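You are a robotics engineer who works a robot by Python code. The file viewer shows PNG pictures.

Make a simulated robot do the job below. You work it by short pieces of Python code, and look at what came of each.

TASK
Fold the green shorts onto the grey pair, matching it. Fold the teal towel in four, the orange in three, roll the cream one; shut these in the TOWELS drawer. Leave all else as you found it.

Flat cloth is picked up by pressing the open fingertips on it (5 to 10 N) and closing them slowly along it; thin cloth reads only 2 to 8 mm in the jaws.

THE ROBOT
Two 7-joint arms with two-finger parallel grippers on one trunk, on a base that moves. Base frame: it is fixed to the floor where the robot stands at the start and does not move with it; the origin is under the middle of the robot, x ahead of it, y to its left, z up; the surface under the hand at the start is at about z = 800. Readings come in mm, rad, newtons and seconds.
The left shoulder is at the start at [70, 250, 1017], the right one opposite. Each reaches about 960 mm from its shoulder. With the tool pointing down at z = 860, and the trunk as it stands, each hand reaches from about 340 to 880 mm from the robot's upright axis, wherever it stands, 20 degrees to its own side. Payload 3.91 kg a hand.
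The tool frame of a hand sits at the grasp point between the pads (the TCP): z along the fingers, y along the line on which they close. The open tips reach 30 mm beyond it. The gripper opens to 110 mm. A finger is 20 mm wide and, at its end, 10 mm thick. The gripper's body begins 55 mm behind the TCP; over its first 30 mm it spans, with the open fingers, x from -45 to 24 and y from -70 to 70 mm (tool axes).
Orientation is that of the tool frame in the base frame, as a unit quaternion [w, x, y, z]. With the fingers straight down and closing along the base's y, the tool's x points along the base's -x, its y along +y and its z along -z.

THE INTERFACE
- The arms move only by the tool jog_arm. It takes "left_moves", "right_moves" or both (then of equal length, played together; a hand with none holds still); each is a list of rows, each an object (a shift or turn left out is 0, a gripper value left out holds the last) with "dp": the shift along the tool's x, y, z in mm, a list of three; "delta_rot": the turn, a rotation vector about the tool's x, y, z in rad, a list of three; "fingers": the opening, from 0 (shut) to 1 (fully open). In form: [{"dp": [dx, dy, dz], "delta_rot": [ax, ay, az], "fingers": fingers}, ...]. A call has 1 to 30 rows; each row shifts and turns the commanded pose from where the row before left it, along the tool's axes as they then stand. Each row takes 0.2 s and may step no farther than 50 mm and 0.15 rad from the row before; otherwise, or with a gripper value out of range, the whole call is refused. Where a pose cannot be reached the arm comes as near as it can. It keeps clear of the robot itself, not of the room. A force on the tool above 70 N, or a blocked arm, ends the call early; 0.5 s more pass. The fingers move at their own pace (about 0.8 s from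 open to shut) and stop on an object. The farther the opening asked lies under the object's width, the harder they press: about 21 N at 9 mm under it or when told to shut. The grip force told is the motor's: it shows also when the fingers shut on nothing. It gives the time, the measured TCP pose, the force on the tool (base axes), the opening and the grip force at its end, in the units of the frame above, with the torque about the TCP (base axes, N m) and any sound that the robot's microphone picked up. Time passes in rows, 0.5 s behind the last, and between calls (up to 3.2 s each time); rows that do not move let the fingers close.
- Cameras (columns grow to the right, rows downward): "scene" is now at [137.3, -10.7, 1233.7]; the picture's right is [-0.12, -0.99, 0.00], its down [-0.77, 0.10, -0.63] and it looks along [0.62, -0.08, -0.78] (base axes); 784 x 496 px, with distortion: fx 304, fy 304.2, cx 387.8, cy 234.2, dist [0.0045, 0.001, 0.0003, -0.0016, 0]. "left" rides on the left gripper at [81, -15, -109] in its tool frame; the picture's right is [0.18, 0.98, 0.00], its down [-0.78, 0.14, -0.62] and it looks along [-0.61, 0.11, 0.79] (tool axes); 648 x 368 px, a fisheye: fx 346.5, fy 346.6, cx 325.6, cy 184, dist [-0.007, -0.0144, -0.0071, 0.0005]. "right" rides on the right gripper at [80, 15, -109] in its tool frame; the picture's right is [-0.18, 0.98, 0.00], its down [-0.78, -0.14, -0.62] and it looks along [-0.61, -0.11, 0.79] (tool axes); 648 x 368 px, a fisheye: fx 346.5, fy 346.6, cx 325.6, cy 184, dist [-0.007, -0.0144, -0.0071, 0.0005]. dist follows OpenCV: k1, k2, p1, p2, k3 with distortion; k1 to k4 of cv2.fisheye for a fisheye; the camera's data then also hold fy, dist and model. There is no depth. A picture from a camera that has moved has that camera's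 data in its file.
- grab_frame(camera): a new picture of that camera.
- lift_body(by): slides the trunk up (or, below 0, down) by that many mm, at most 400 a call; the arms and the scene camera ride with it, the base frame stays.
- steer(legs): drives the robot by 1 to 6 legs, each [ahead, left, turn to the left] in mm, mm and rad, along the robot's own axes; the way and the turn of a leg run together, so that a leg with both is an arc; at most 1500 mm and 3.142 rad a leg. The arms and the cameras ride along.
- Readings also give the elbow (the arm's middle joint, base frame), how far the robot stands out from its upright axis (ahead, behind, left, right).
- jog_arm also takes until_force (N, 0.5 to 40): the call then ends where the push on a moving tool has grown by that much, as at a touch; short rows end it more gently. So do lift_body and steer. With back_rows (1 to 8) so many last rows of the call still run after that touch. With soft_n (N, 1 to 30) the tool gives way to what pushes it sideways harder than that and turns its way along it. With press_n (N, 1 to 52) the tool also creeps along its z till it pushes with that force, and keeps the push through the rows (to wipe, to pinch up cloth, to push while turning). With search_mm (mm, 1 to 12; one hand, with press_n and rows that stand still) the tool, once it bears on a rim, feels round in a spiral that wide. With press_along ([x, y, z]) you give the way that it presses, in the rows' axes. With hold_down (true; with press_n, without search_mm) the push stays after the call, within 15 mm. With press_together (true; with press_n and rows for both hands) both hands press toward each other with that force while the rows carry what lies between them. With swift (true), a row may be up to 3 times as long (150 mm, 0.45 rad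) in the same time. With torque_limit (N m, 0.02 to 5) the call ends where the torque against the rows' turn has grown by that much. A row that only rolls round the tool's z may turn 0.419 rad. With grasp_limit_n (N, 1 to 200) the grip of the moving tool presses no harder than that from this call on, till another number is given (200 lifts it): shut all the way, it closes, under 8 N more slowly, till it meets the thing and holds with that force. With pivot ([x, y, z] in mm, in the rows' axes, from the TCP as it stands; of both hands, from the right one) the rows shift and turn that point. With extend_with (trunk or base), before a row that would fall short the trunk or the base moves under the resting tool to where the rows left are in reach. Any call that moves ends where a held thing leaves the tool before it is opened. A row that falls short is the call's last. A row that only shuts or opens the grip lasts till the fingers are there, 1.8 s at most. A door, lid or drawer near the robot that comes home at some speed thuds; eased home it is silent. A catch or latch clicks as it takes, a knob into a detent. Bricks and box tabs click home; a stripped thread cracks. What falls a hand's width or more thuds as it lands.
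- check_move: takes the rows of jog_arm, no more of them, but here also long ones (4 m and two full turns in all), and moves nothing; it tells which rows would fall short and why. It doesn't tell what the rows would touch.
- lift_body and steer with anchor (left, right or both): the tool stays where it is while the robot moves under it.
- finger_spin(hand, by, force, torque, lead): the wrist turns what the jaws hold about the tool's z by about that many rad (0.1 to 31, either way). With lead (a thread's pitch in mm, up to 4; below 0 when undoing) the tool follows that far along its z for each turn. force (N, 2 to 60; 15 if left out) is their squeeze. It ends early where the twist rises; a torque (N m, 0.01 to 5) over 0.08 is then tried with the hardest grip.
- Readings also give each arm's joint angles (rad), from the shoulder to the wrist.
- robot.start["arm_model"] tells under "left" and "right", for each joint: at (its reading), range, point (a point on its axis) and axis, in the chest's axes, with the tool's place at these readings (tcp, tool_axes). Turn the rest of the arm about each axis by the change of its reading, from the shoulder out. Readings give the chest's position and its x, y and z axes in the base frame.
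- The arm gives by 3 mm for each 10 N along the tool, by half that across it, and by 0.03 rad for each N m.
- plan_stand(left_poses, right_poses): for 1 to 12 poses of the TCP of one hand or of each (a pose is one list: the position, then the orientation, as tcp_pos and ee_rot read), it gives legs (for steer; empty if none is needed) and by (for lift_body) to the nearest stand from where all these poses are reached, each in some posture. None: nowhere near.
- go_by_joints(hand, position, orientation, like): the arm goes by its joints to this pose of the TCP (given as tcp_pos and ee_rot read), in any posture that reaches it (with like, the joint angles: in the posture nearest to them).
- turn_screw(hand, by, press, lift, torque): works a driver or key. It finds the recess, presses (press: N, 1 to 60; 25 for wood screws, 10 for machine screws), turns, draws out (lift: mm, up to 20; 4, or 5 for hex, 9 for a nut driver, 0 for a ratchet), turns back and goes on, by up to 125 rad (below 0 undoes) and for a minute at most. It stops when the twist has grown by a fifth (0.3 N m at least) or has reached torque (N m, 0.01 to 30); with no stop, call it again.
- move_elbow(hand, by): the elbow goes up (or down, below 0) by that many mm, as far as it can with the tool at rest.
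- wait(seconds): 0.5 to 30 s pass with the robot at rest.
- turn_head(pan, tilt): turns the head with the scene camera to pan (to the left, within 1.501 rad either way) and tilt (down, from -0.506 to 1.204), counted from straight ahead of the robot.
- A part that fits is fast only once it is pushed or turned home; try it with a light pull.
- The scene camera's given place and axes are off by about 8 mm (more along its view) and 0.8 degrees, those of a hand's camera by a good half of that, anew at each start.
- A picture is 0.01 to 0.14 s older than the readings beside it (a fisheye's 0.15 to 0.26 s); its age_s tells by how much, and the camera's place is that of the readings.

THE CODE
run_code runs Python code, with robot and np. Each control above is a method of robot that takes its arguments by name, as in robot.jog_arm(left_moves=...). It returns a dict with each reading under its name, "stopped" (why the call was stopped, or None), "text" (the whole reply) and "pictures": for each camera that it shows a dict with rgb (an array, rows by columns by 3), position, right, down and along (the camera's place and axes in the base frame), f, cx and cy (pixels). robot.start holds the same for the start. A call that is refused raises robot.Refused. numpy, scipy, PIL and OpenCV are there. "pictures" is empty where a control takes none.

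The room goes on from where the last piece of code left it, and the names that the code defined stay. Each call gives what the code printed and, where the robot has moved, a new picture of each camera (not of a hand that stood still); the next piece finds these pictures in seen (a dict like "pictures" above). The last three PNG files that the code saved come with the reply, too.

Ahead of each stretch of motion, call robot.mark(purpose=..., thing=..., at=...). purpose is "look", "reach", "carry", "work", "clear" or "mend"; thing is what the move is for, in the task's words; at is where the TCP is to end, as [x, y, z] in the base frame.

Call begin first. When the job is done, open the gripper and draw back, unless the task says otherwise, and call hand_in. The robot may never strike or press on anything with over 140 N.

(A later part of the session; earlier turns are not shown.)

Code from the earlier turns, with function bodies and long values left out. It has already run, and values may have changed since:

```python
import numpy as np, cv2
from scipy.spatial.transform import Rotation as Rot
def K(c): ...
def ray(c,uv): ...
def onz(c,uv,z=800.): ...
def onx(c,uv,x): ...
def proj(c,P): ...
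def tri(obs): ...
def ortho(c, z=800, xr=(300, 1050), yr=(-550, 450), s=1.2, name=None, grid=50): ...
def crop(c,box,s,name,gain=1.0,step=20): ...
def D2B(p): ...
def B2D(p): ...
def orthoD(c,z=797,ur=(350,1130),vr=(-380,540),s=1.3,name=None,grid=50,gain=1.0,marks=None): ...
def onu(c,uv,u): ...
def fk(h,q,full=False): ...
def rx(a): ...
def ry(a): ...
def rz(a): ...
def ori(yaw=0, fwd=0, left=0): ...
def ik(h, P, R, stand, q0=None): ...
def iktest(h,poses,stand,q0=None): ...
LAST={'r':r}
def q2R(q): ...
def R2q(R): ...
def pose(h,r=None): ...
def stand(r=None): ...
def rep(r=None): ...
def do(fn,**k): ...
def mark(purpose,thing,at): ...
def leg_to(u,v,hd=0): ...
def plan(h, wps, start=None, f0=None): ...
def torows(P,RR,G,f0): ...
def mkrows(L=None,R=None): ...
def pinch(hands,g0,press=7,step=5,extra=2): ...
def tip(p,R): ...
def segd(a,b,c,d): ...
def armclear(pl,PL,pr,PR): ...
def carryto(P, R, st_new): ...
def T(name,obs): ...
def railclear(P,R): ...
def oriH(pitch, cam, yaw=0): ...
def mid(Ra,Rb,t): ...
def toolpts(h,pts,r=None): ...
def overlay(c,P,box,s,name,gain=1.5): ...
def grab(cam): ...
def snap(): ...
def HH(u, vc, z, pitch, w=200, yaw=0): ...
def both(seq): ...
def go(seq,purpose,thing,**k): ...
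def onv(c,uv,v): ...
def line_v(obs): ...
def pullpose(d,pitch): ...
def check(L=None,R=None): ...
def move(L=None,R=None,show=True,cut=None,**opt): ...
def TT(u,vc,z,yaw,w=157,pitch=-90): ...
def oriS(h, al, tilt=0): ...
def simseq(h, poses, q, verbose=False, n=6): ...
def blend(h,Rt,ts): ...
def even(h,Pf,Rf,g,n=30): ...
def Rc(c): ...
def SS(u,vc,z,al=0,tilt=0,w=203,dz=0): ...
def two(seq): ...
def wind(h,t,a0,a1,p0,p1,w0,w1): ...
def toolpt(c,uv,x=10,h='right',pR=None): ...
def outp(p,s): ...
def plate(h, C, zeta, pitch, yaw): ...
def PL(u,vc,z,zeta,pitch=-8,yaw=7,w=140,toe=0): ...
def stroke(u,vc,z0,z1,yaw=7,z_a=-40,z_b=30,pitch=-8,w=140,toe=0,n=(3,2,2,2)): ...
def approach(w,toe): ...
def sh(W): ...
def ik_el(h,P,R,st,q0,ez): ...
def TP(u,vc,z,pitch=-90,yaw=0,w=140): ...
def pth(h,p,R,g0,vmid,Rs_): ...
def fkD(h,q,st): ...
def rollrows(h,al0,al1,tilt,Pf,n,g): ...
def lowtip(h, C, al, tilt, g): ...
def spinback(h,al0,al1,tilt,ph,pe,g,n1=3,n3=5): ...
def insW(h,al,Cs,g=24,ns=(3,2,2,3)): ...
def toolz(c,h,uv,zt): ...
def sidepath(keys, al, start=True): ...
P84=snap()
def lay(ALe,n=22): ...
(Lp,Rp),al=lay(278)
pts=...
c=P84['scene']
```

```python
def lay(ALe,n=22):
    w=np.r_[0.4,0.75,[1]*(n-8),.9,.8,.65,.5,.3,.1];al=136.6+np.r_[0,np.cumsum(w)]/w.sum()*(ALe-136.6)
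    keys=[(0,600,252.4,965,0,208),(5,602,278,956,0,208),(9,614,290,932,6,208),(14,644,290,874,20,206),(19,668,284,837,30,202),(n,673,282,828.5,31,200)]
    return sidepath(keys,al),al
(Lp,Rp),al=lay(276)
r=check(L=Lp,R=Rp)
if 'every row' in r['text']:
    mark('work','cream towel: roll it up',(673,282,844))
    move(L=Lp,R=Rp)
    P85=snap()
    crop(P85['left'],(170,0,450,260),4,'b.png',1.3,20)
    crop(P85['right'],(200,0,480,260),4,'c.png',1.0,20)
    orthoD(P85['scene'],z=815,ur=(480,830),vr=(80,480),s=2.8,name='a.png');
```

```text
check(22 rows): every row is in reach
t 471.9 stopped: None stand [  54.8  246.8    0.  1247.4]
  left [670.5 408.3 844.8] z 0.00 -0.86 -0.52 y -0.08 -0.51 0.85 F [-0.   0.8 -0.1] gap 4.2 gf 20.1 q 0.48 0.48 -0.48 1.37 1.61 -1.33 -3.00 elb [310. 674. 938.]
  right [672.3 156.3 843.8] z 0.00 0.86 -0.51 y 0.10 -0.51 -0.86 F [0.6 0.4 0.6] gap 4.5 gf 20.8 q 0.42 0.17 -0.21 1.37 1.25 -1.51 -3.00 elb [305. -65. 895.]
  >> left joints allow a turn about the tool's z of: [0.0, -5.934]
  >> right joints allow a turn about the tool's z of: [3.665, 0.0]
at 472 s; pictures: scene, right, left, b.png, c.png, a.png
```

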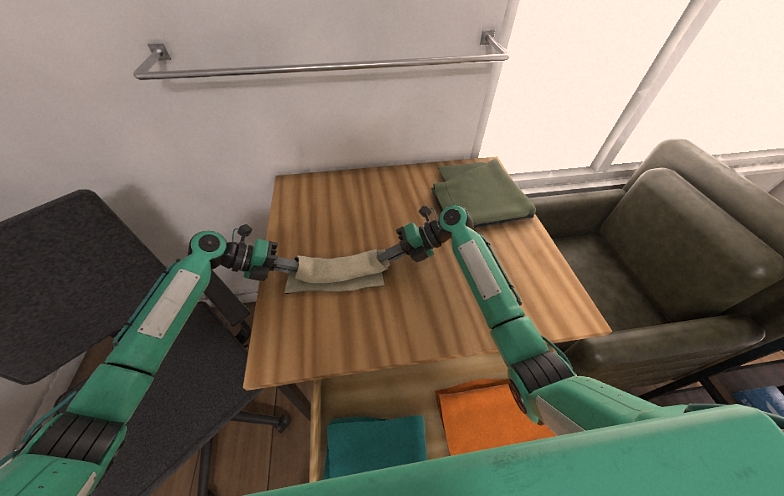

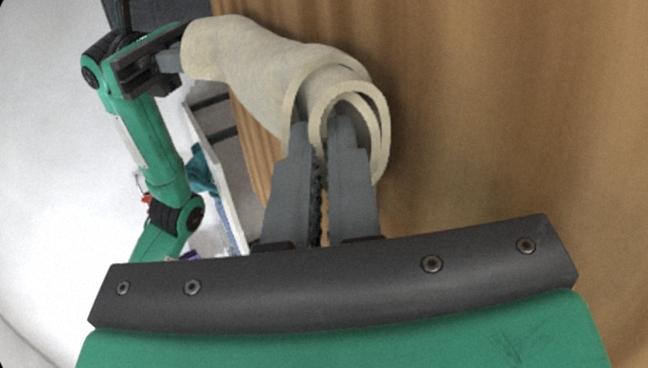

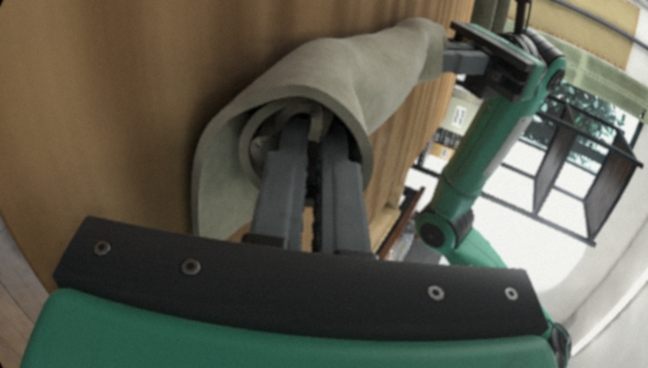

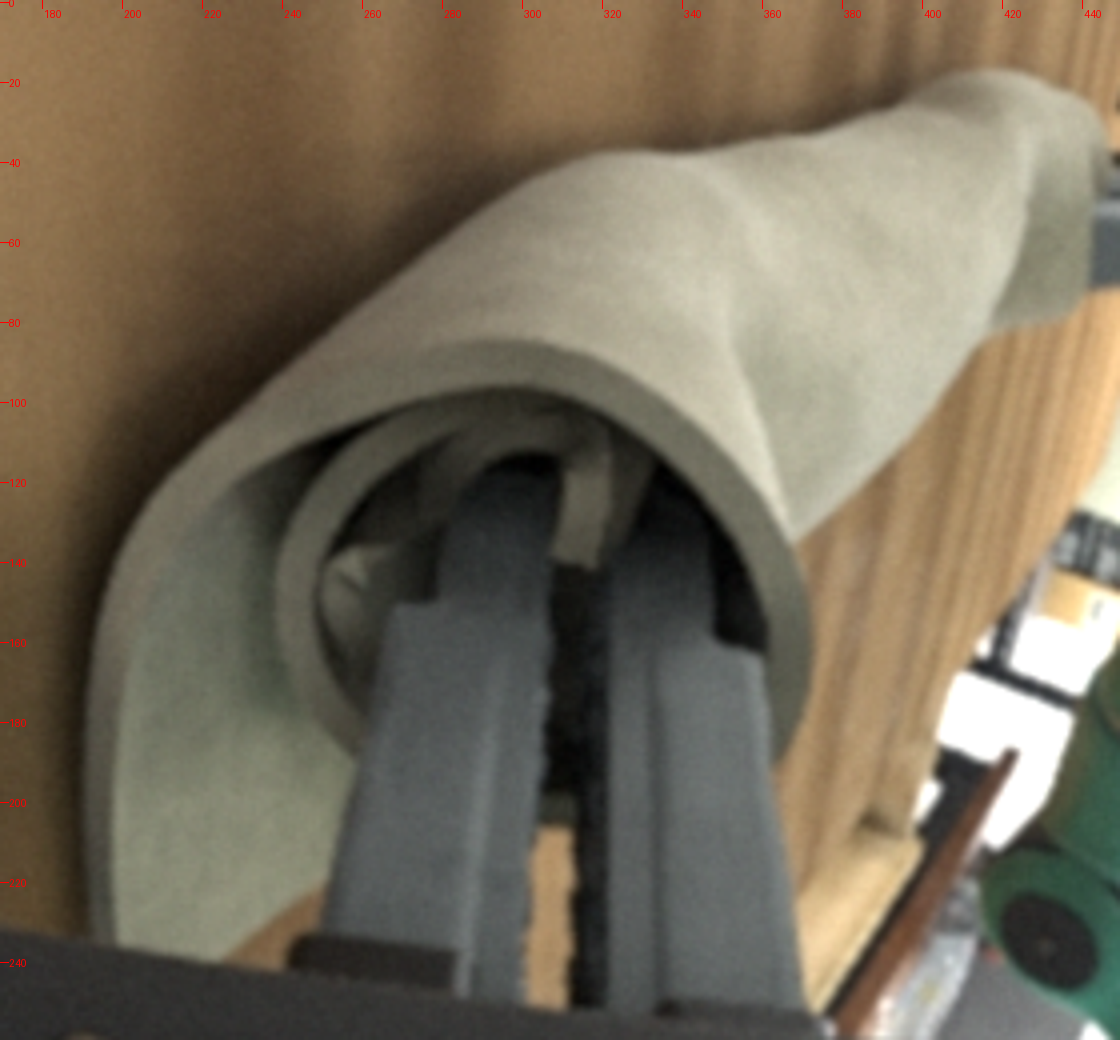

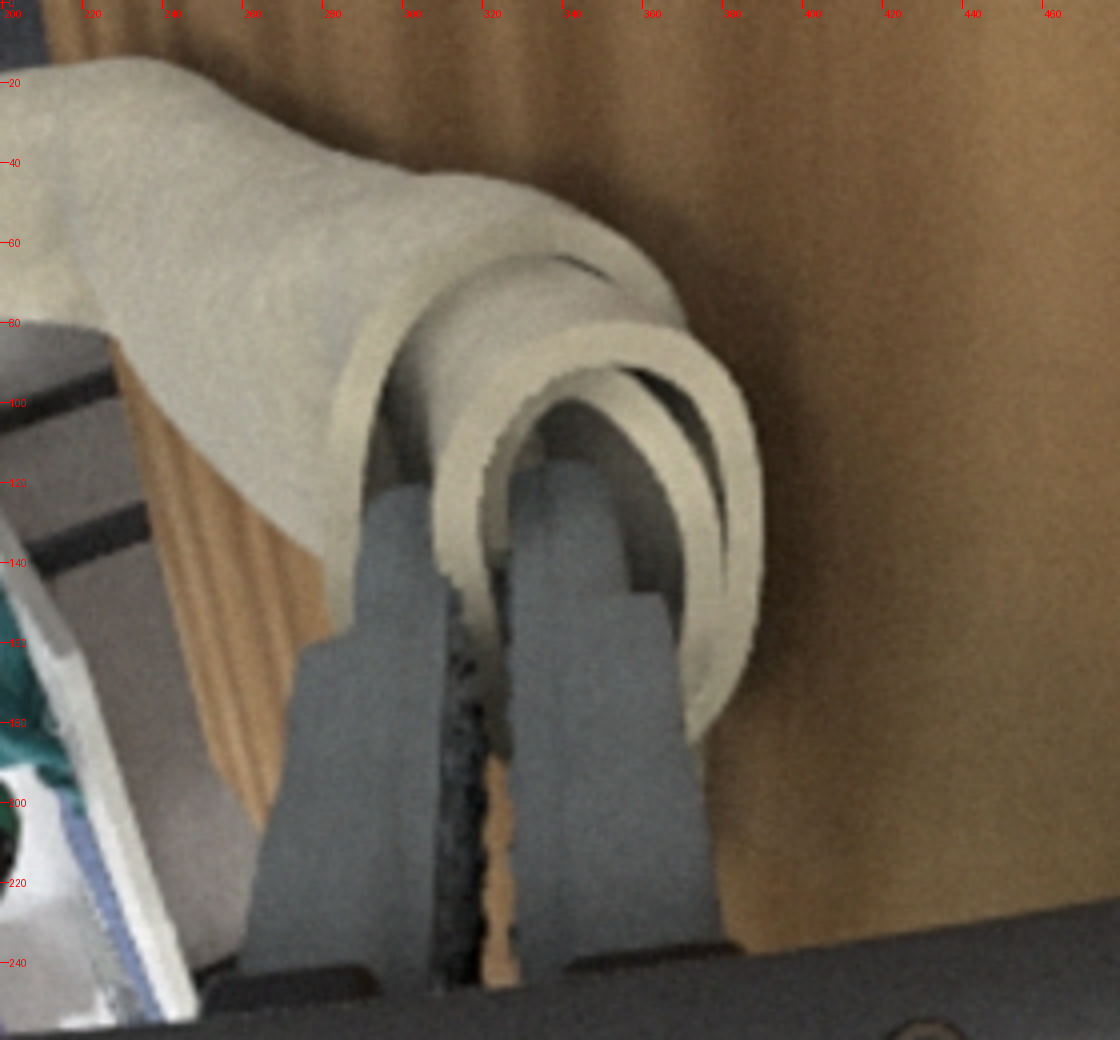

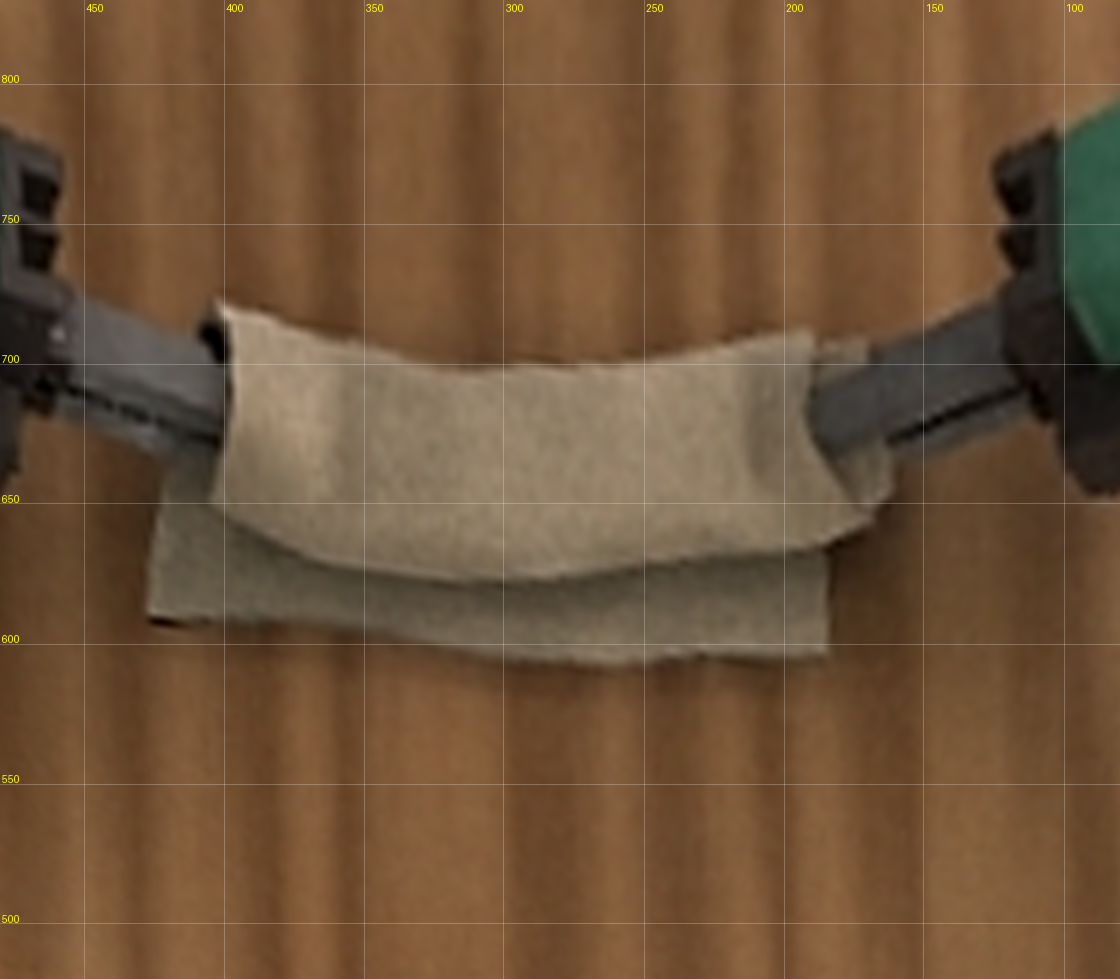

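```python
p,R=pose('right');R=oriS('right',274,31)
W=[(1,None,None,9.5),(2,None,None,9.5),(3,p+[0,-14,5],R,9.5),(4,p+[0,-42,17],R,9.5)]
r=check(R=W)
if 'every row' in r['text']:
    mark('clear','cream towel: right end of the roll',W[-1][1])
    move(R=W)
    P86=snap()
    crop(P86['right'],(200,0,480,260),4,'c.png',1.0,20)
    orthoD(P86['scene'],z=815,ur=(480,830),vr=(80,480),s=2.8,name='a.png');
```

```text
check(10 rows): every row is in reach
t 474.6 stopped: None stand [  54.8  246.8    0.  1247.1]
  left [670.5 407.9 844.7] z 0.00 -0.86 -0.52 y -0.08 -0.51 0.85 F [-0.2  0.5 -0.4] gap 4.2 gf 20.7 q 0.48 0.48 -0.48 1.37 1.61 -1.33 -3.00 elb [310. 674. 938.]
  right [672.3 114.  860.9] z -0.00 0.86 -0.52 y 0.08 -0.52 -0.85 F [0.7 0.6 0.5] gap 8.7 gf 0.0 q 0.42 0.22 -0.16 1.40 1.29 -1.59 -2.97 elb [306. -86. 899.]
  >> right joints allow a turn about the tool's z of: [4.538, 0.0]
at 475 s; pictures: scene, right, c.png, a.png
```

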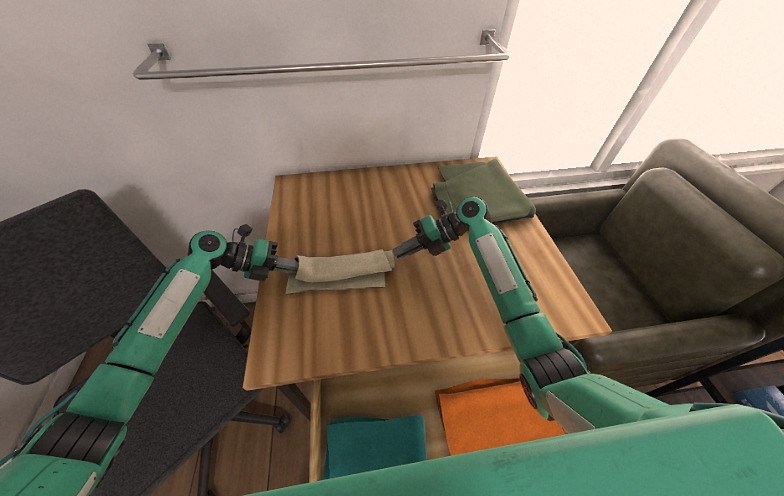

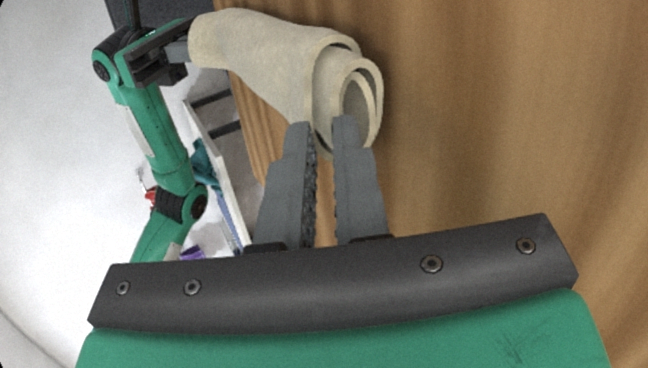

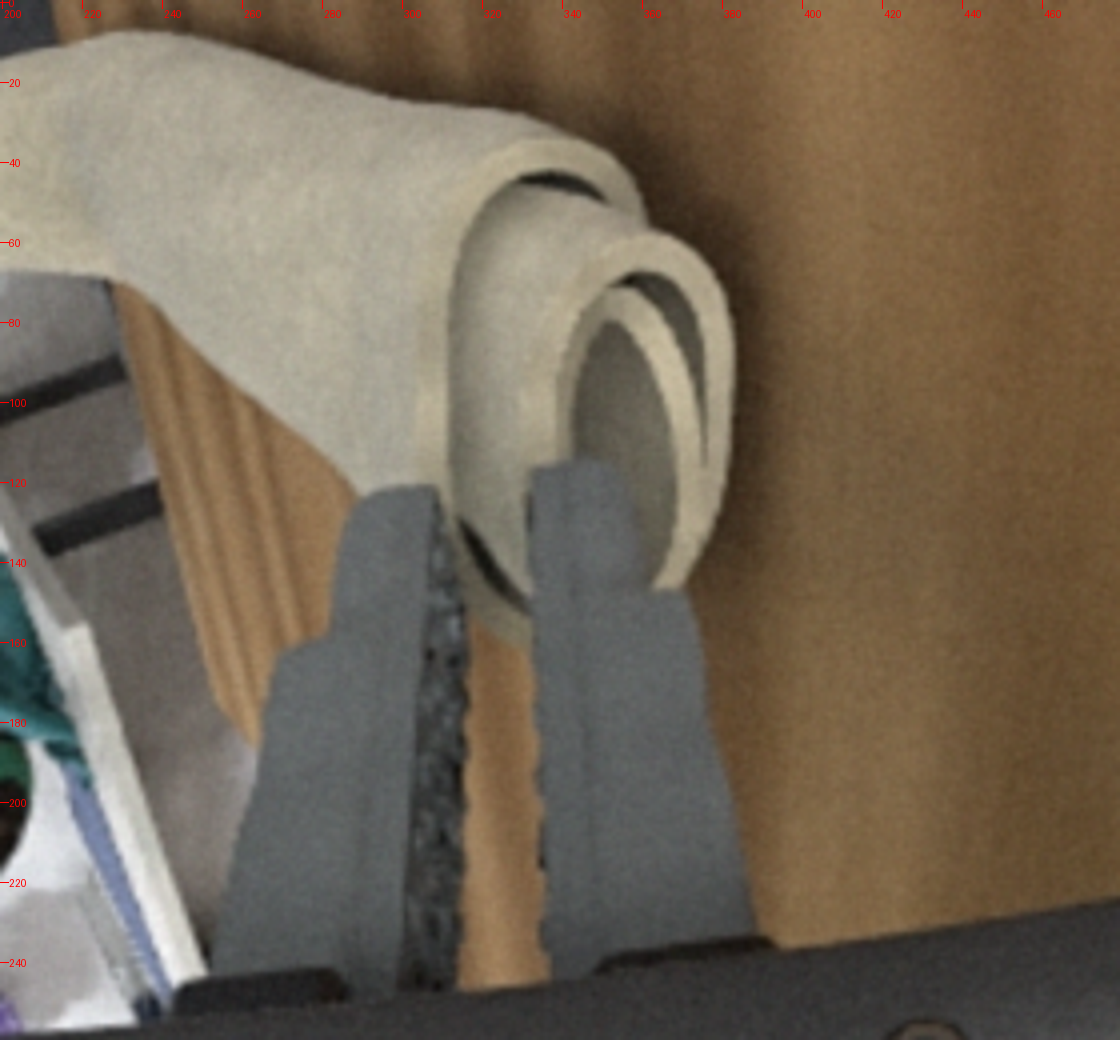

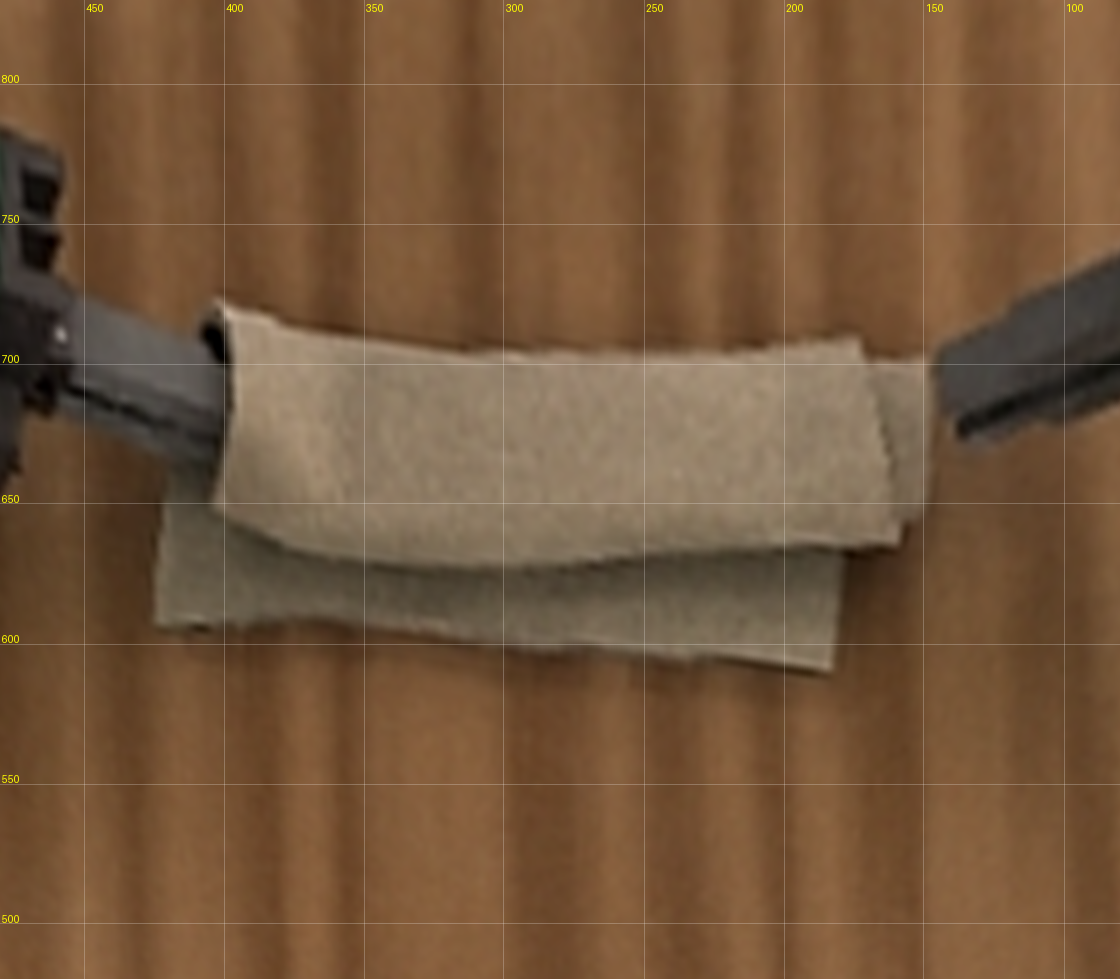

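```python
c=P86['right'];s=P86['scene'];p,R=pose('right');up=R[:,1]*np.sign(R[2,1])
for X in (p+30*R[:,2]+15.3*up+10*R[:,0],p+30*R[:,2]+15.3*up-10*R[:,0],p+30*R[:,2]-4.3*up-10*R[:,0]):
    print('finger',X.round(1),proj(s,D2B(X)).round(1),B2D(onz(s,proj(s,D2B(X)),815)).round(1))
for v in (160,168,175):print(v,onv(c,[(338,34),(304,100),(325,160),(360,50)],v).round().tolist())
for v in (144,148):print(v,onv(c,[(360,57),(330,100),(383,100),(352,110)],v).round().tolist())
crop(s,(270,225,420,305),7.5,'a.png',1.1,10)
def TPh(h,u,v,z,pitch): 
    R=oriH(pitch,1 if h=='left' else -1);return tip((u,v,z),R),R
p1,R1=TPh('right',671,232,816,-88)
print(Rot.from_matrix(R.T@R1).magnitude())
W=[(7,p+[0,10,38],mid(R,R1,.4),40),(8,p1+[0,-12,45],mid(R,R1,.93),84),(5,p1,R1,84)]
r=check(R=W)
iktest('right',[(w[1],w[2]) for w in W]+[TPh('right',668,232,806,-105)],(54.8,246.8,0,1247),np.array(LAST['r']['right_joint angles']));
```

```text
finger [681.  148.  859.1] [[393.1 245.5]] [[716.  141.6 815. ]]
finger [661.  147.1 857.8] [[394.7 251.8]] [[693.6 140.9 815. ]]
finger [662.6 137.  841. ] [[398.4 254.9]] [[681.9 132.9 815. ]]
160 [[715.0, 160.0, 821.0], [686.0, 160.0, 844.0], [647.0, 160.0, 837.0], [704.0, 160.0, 809.0]]
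168 [[713.0, 168.0, 816.0], [682.0, 168.0, 840.0], [641.0, 168.0, 832.0], [701.0, 168.0, 803.0]]
175 [[711.0, 175.0, 812.0], [679.0, 175.0, 837.0], [635.0, 175.0, 829.0], [698.0, 175.0, 798.0]]
144 [[706.0, 144.0, 820.0], [690.0, 144.0, 839.0], [680.0, 144.0, 808.0], [681.0, 144.0, 827.0]]
148 [[705.0, 148.0, 818.0], [688.0, 148.0, 836.0], [678.0, 148.0, 804.0], [678.0, 148.0, 824.0]]
1.8635247038852047
check(20 rows): every row is in reach
right [672.3 124.  898.9] err 0 0.00 q 0.40 0.13 -0.16 1.69 0.76 -1.64 -2.14 elbow [300. -49. 890.]
right [670. 220. 891.] err 0 0.00 q 0.55 -0.15 -0.38 1.50 0.10 -1.96 -1.23 elbow [349.  67. 922.]
right [670. 232. 846.] err 0 0.00 q 0.54 -0.18 -0.39 1.37 0.04 -1.90 -1.13 elbow [345.  80. 922.]
right [675.8 232.  835. ] err 0 0.00 q 0.75 -0.08 -0.58 1.07 0.48 -1.98 -0.97 elbow [409.  44. 969.]
at 475 s; pictures: scene, a.png
```

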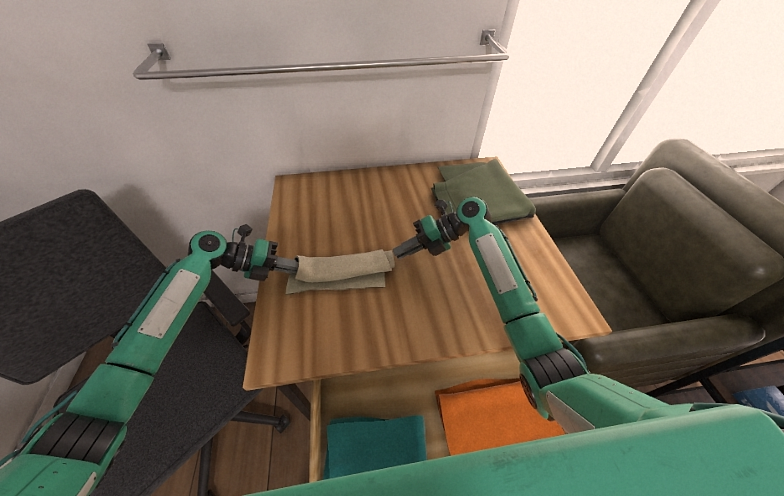

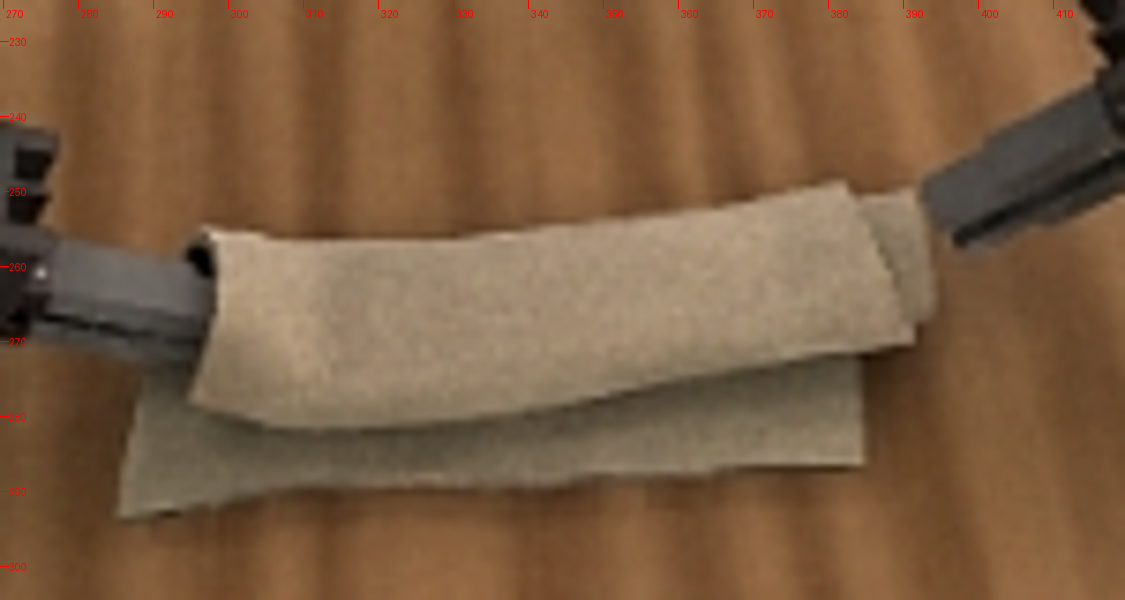

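```python
p1,R1=TPh('right',678,234,813,-88)
W=[(7,p+[0,10,40],mid(R,R1,.4),45),(8,p1+[0,-12,48],mid(R,R1,.93),84),(5,p1,R1,84)]
r=check(R=W)
if 'every row' in r['text']:
    mark('reach','cream towel: grip across the roll',p1-[0,0,8])
    r=move(R=W)
    P87=snap()
    crop(P87['right'],(0,0,648,368),1.8,'c.png',1.0,20)
```

```text
check(20 rows): every row is in reach
t 478.9 stopped: None stand [  54.8  246.8    0.  1246.7]
  left [670.6 408.5 844.5] z 0.00 -0.86 -0.52 y -0.08 -0.51 0.85 F [-0.2  0.4 -0.4] gap 4.2 gf 20.3 q 0.48 0.48 -0.48 1.37 1.61 -1.33 -3.00 elb [310. 674. 938.]
  right [677.7 234.9 842.6] z 0.03 -0.00 -1.00 y -1.00 0.00 -0.03 F [ 0.7 -0.2  0.5] gap 83.7 gf 0.1 q 0.57 -0.15 -0.46 1.35 0.12 -1.89 -1.07 elb [356.  64. 926.]
  >> right joints allow a turn about the tool's z of: [0.349, -2.443]
at 479 s; pictures: scene, right, c.png
```

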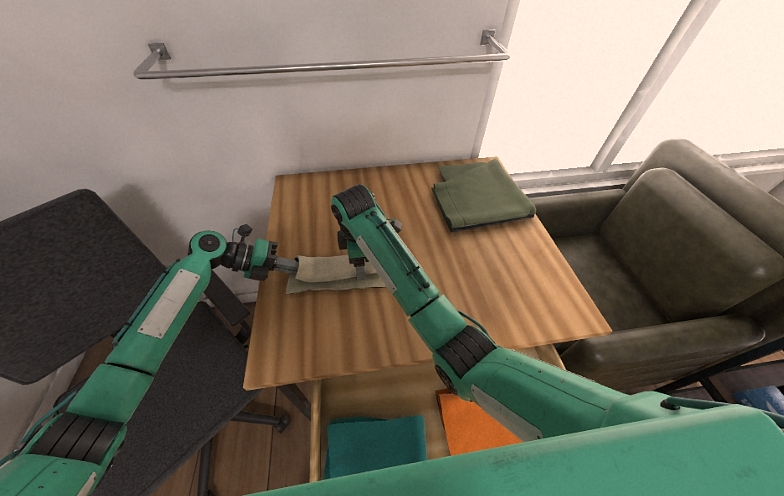

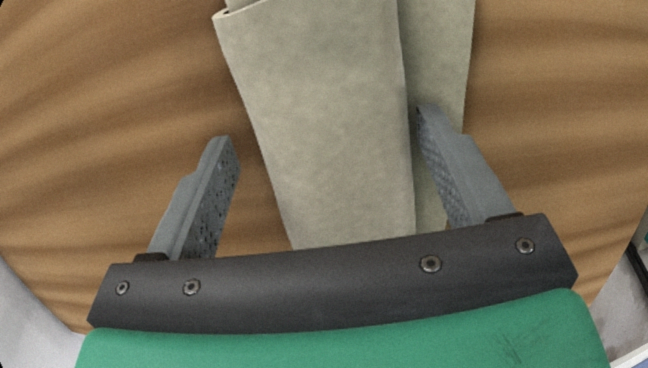

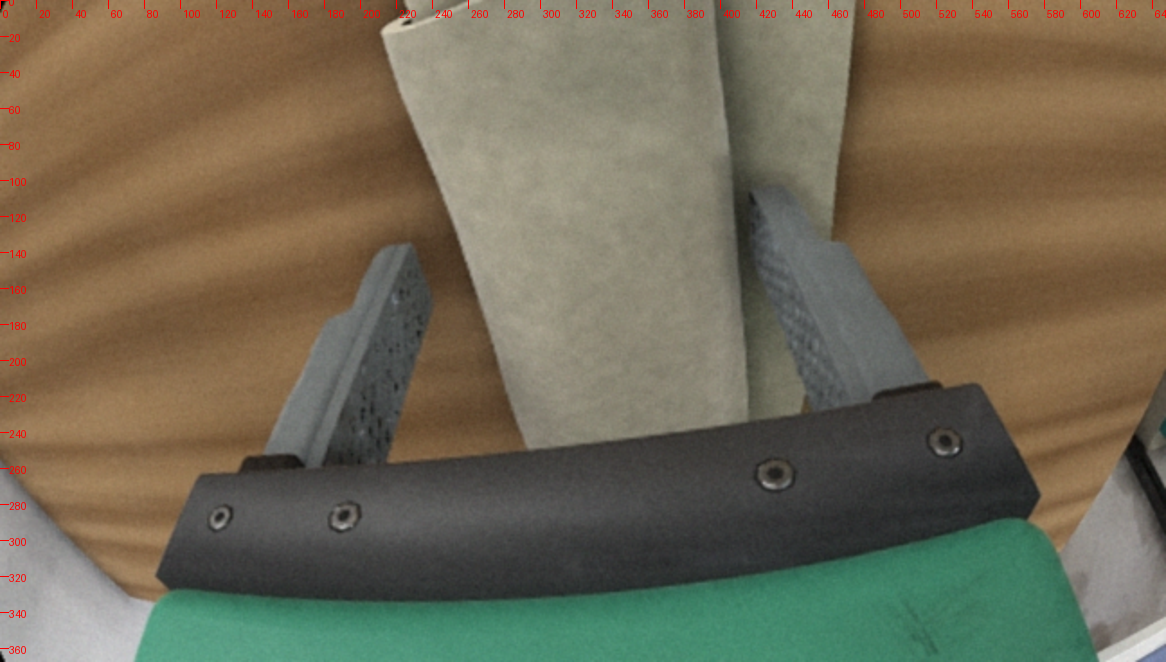

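```python
p,R=pose('right')
r=move(R=[(5,p+[0,0,-11],R,None)],until_force=3)
print('tips',(pose('right')[0]+30*pose('right')[1][:,2]).round(1))
p,R=pose('left');R=oriS('left',273,31)
W=[(4,p+[0,18,0],R,0)]
r=check(L=W)
if 'every row' in r['text']:
    mark('work','cream towel: even out the ends of the roll',W[-1][1])
    move(L=W)
    P88=snap()
    crop(P88['left'],(170,0,450,260),4,'b.png',1.3,20)
    orthoD(P88['scene'],z=815,ur=(480,830),vr=(80,480),s=2.8,name='a.png');
```

```text
t 480.8 stopped: stopped in row 5 (right hand): the force on the tool changed by as much as was asked; the commanded pose now lies on the row's line, as far along as the tool got stand [  54.8  246.8    0.  1247.2]
  left [670.2 408.5 844.6] z 0.00 -0.86 -0.52 y -0.08 -0.51 0.85 F [-0.2  0.6 -0.4] gap 4.2 gf 20.3 q 0.48 0.48 -0.48 1.37 1.61 -1.33 -3.00 elb [310. 674. 938.]
  right [677.4 234.5 833.9] z 0.03 0.00 -1.00 y -1.00 0.00 -0.03 F [ 1.2 -0.2  2.1] gap 83.4 gf 0.1 q 0.56 -0.15 -0.45 1.33 0.10 -1.87 -1.08 elb [353.  67. 924.]
  >> right joints allow a turn about the tool's z of: [0.349, -2.443]
  >> stopped in row 5 (right hand): the force on the tool changed by as much as was asked; the commanded pose now lies on the row's line, as far along as the tool got
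tips [678.4 234.5 803.9]
check(4 rows): every row is in reach
t 482.6 stopped: None stand [  54.8  246.8    0.  1247.2]
  left [669.6 425.3 844.6] z -0.00 -0.86 -0.51 y -0.05 -0.51 0.86 F [-0.2  0.7 -0.4] gap 4.2 gf 20.0 q 0.48 0.50 -0.46 1.36 1.63 -1.35 -3.00 elb [308. 681. 941.]
  right [677.4 234.6 833.9] z 0.03 0.00 -1.00 y -1.00 0.00 -0.03 F [ 1.1 -0.   2.2] gap 83.4 gf 0.0 q 0.56 -0.15 -0.44 1.33 0.10 -1.87 -1.08 elb [353.  67. 924.]
  >> left joints allow a turn about the tool's z of: [0.0, -5.934]
at 483 s; pictures: scene, right, left, b.png, a.png
```

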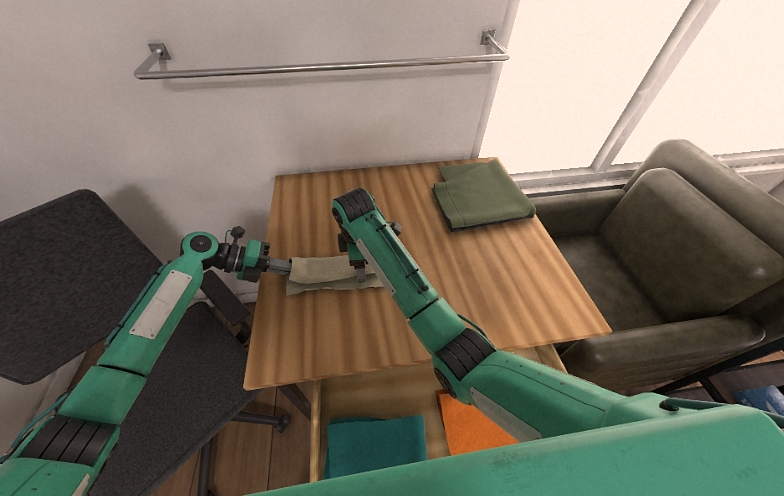

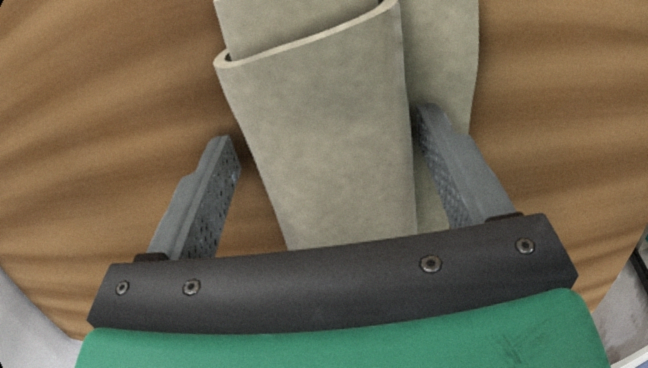

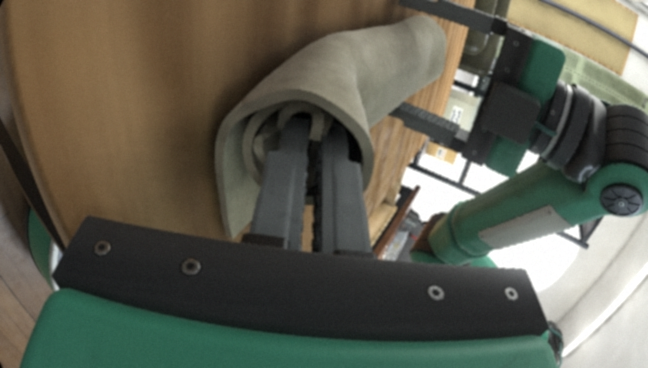

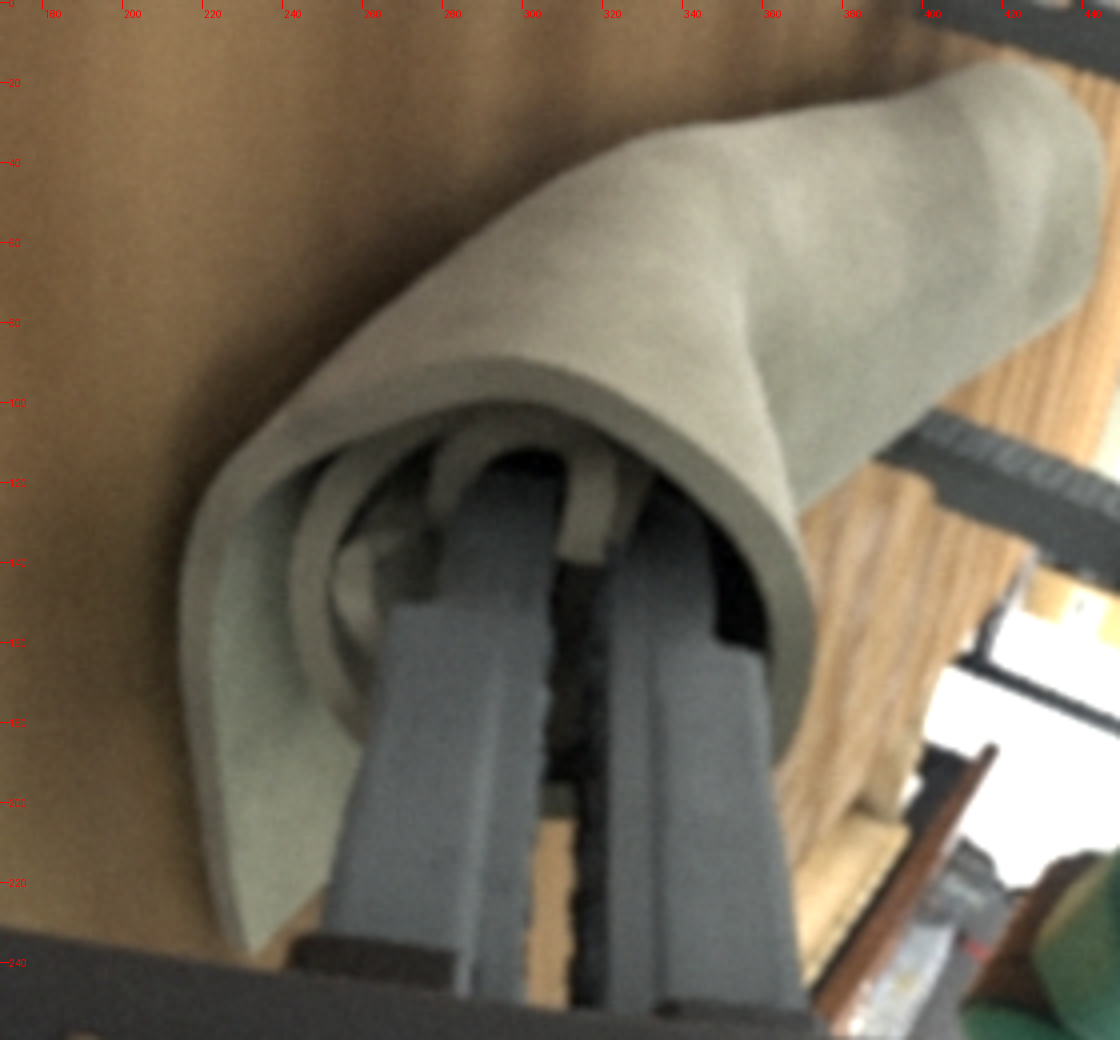

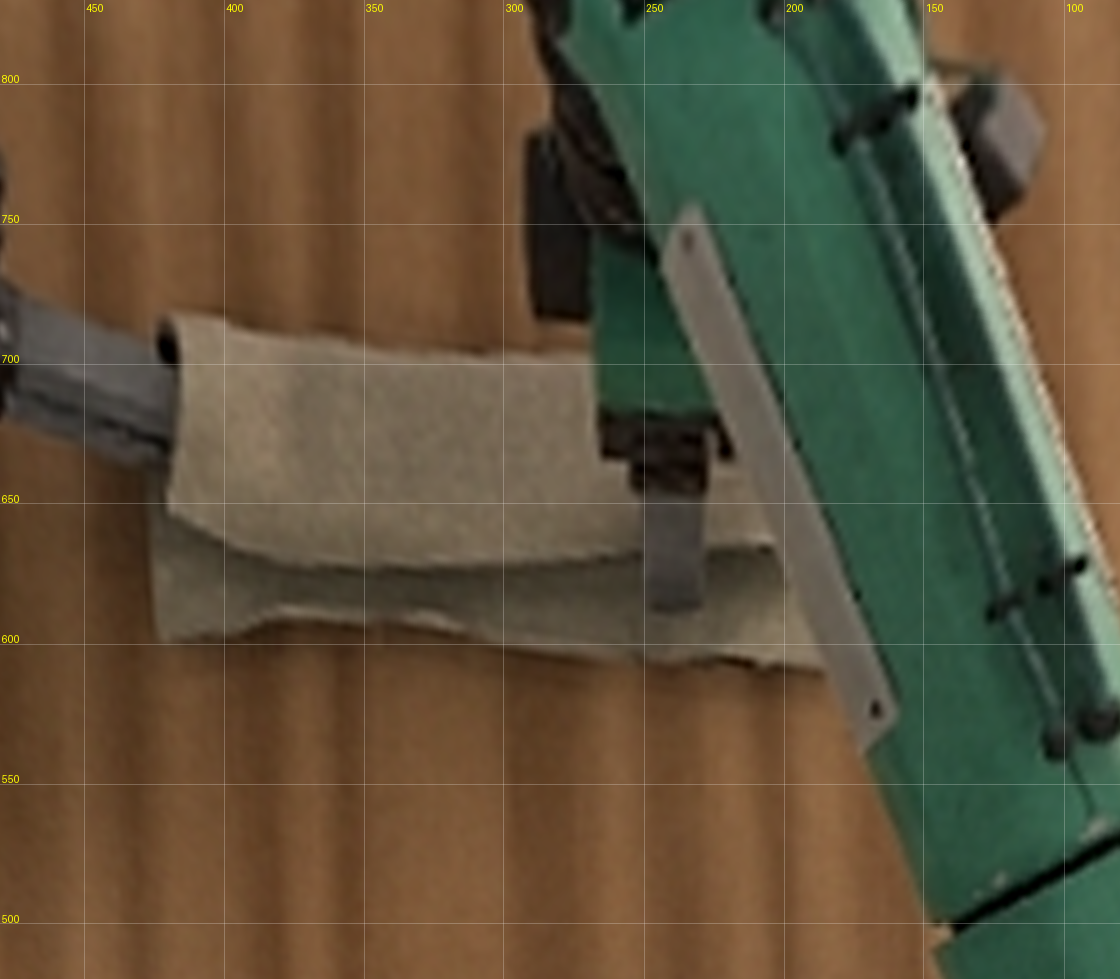

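```python
p,R=pose('left');R=oriS('left',271,31)
W=[(1,None,None,9.5),(2,None,None,9.5),(3,p+[0,14,3],R,9.5),(5,p+[0,54,18],R,9.5)]
r=check(L=W)
if 'every row' in r['text']:
    mark('clear','cream towel: left end of the roll',W[-1][1])
    move(L=W)
    P89=snap()
    crop(P89['left'],(170,0,450,260),4,'b.png',1.3,20)
    crop(P89['right'],(0,0,648,368),1.6,'c.png',1.0,20)
    orthoD(P89['scene'],z=815,ur=(480,830),vr=(120,520),s=2.8,name='a.png');
```

```text
check(11 rows): every row is in reach
t 485.7 stopped: None stand [  54.8  246.8    0.  1247.2]
  left [669.8 479.8 862.7] z 0.01 -0.86 -0.52 y -0.02 -0.52 0.86 F [-0.4  0.1 -1. ] gap 8.7 gf 0.5 q 0.48 0.57 -0.41 1.36 1.68 -1.42 -3.00 elb [301. 708. 954.]
  right [677.4 234.7 833.9] z 0.03 0.00 -1.00 y -1.00 0.00 -0.03 F [1.  0.5 2.2] gap 83.4 gf 0.1 q 0.56 -0.15 -0.44 1.34 0.10 -1.87 -1.08 elb [353.  67. 924.]
  >> left joints allow a turn about the tool's z of: [0.0, -6.109]
at 486 s; pictures: scene, left, b.png, c.png, a.png
```

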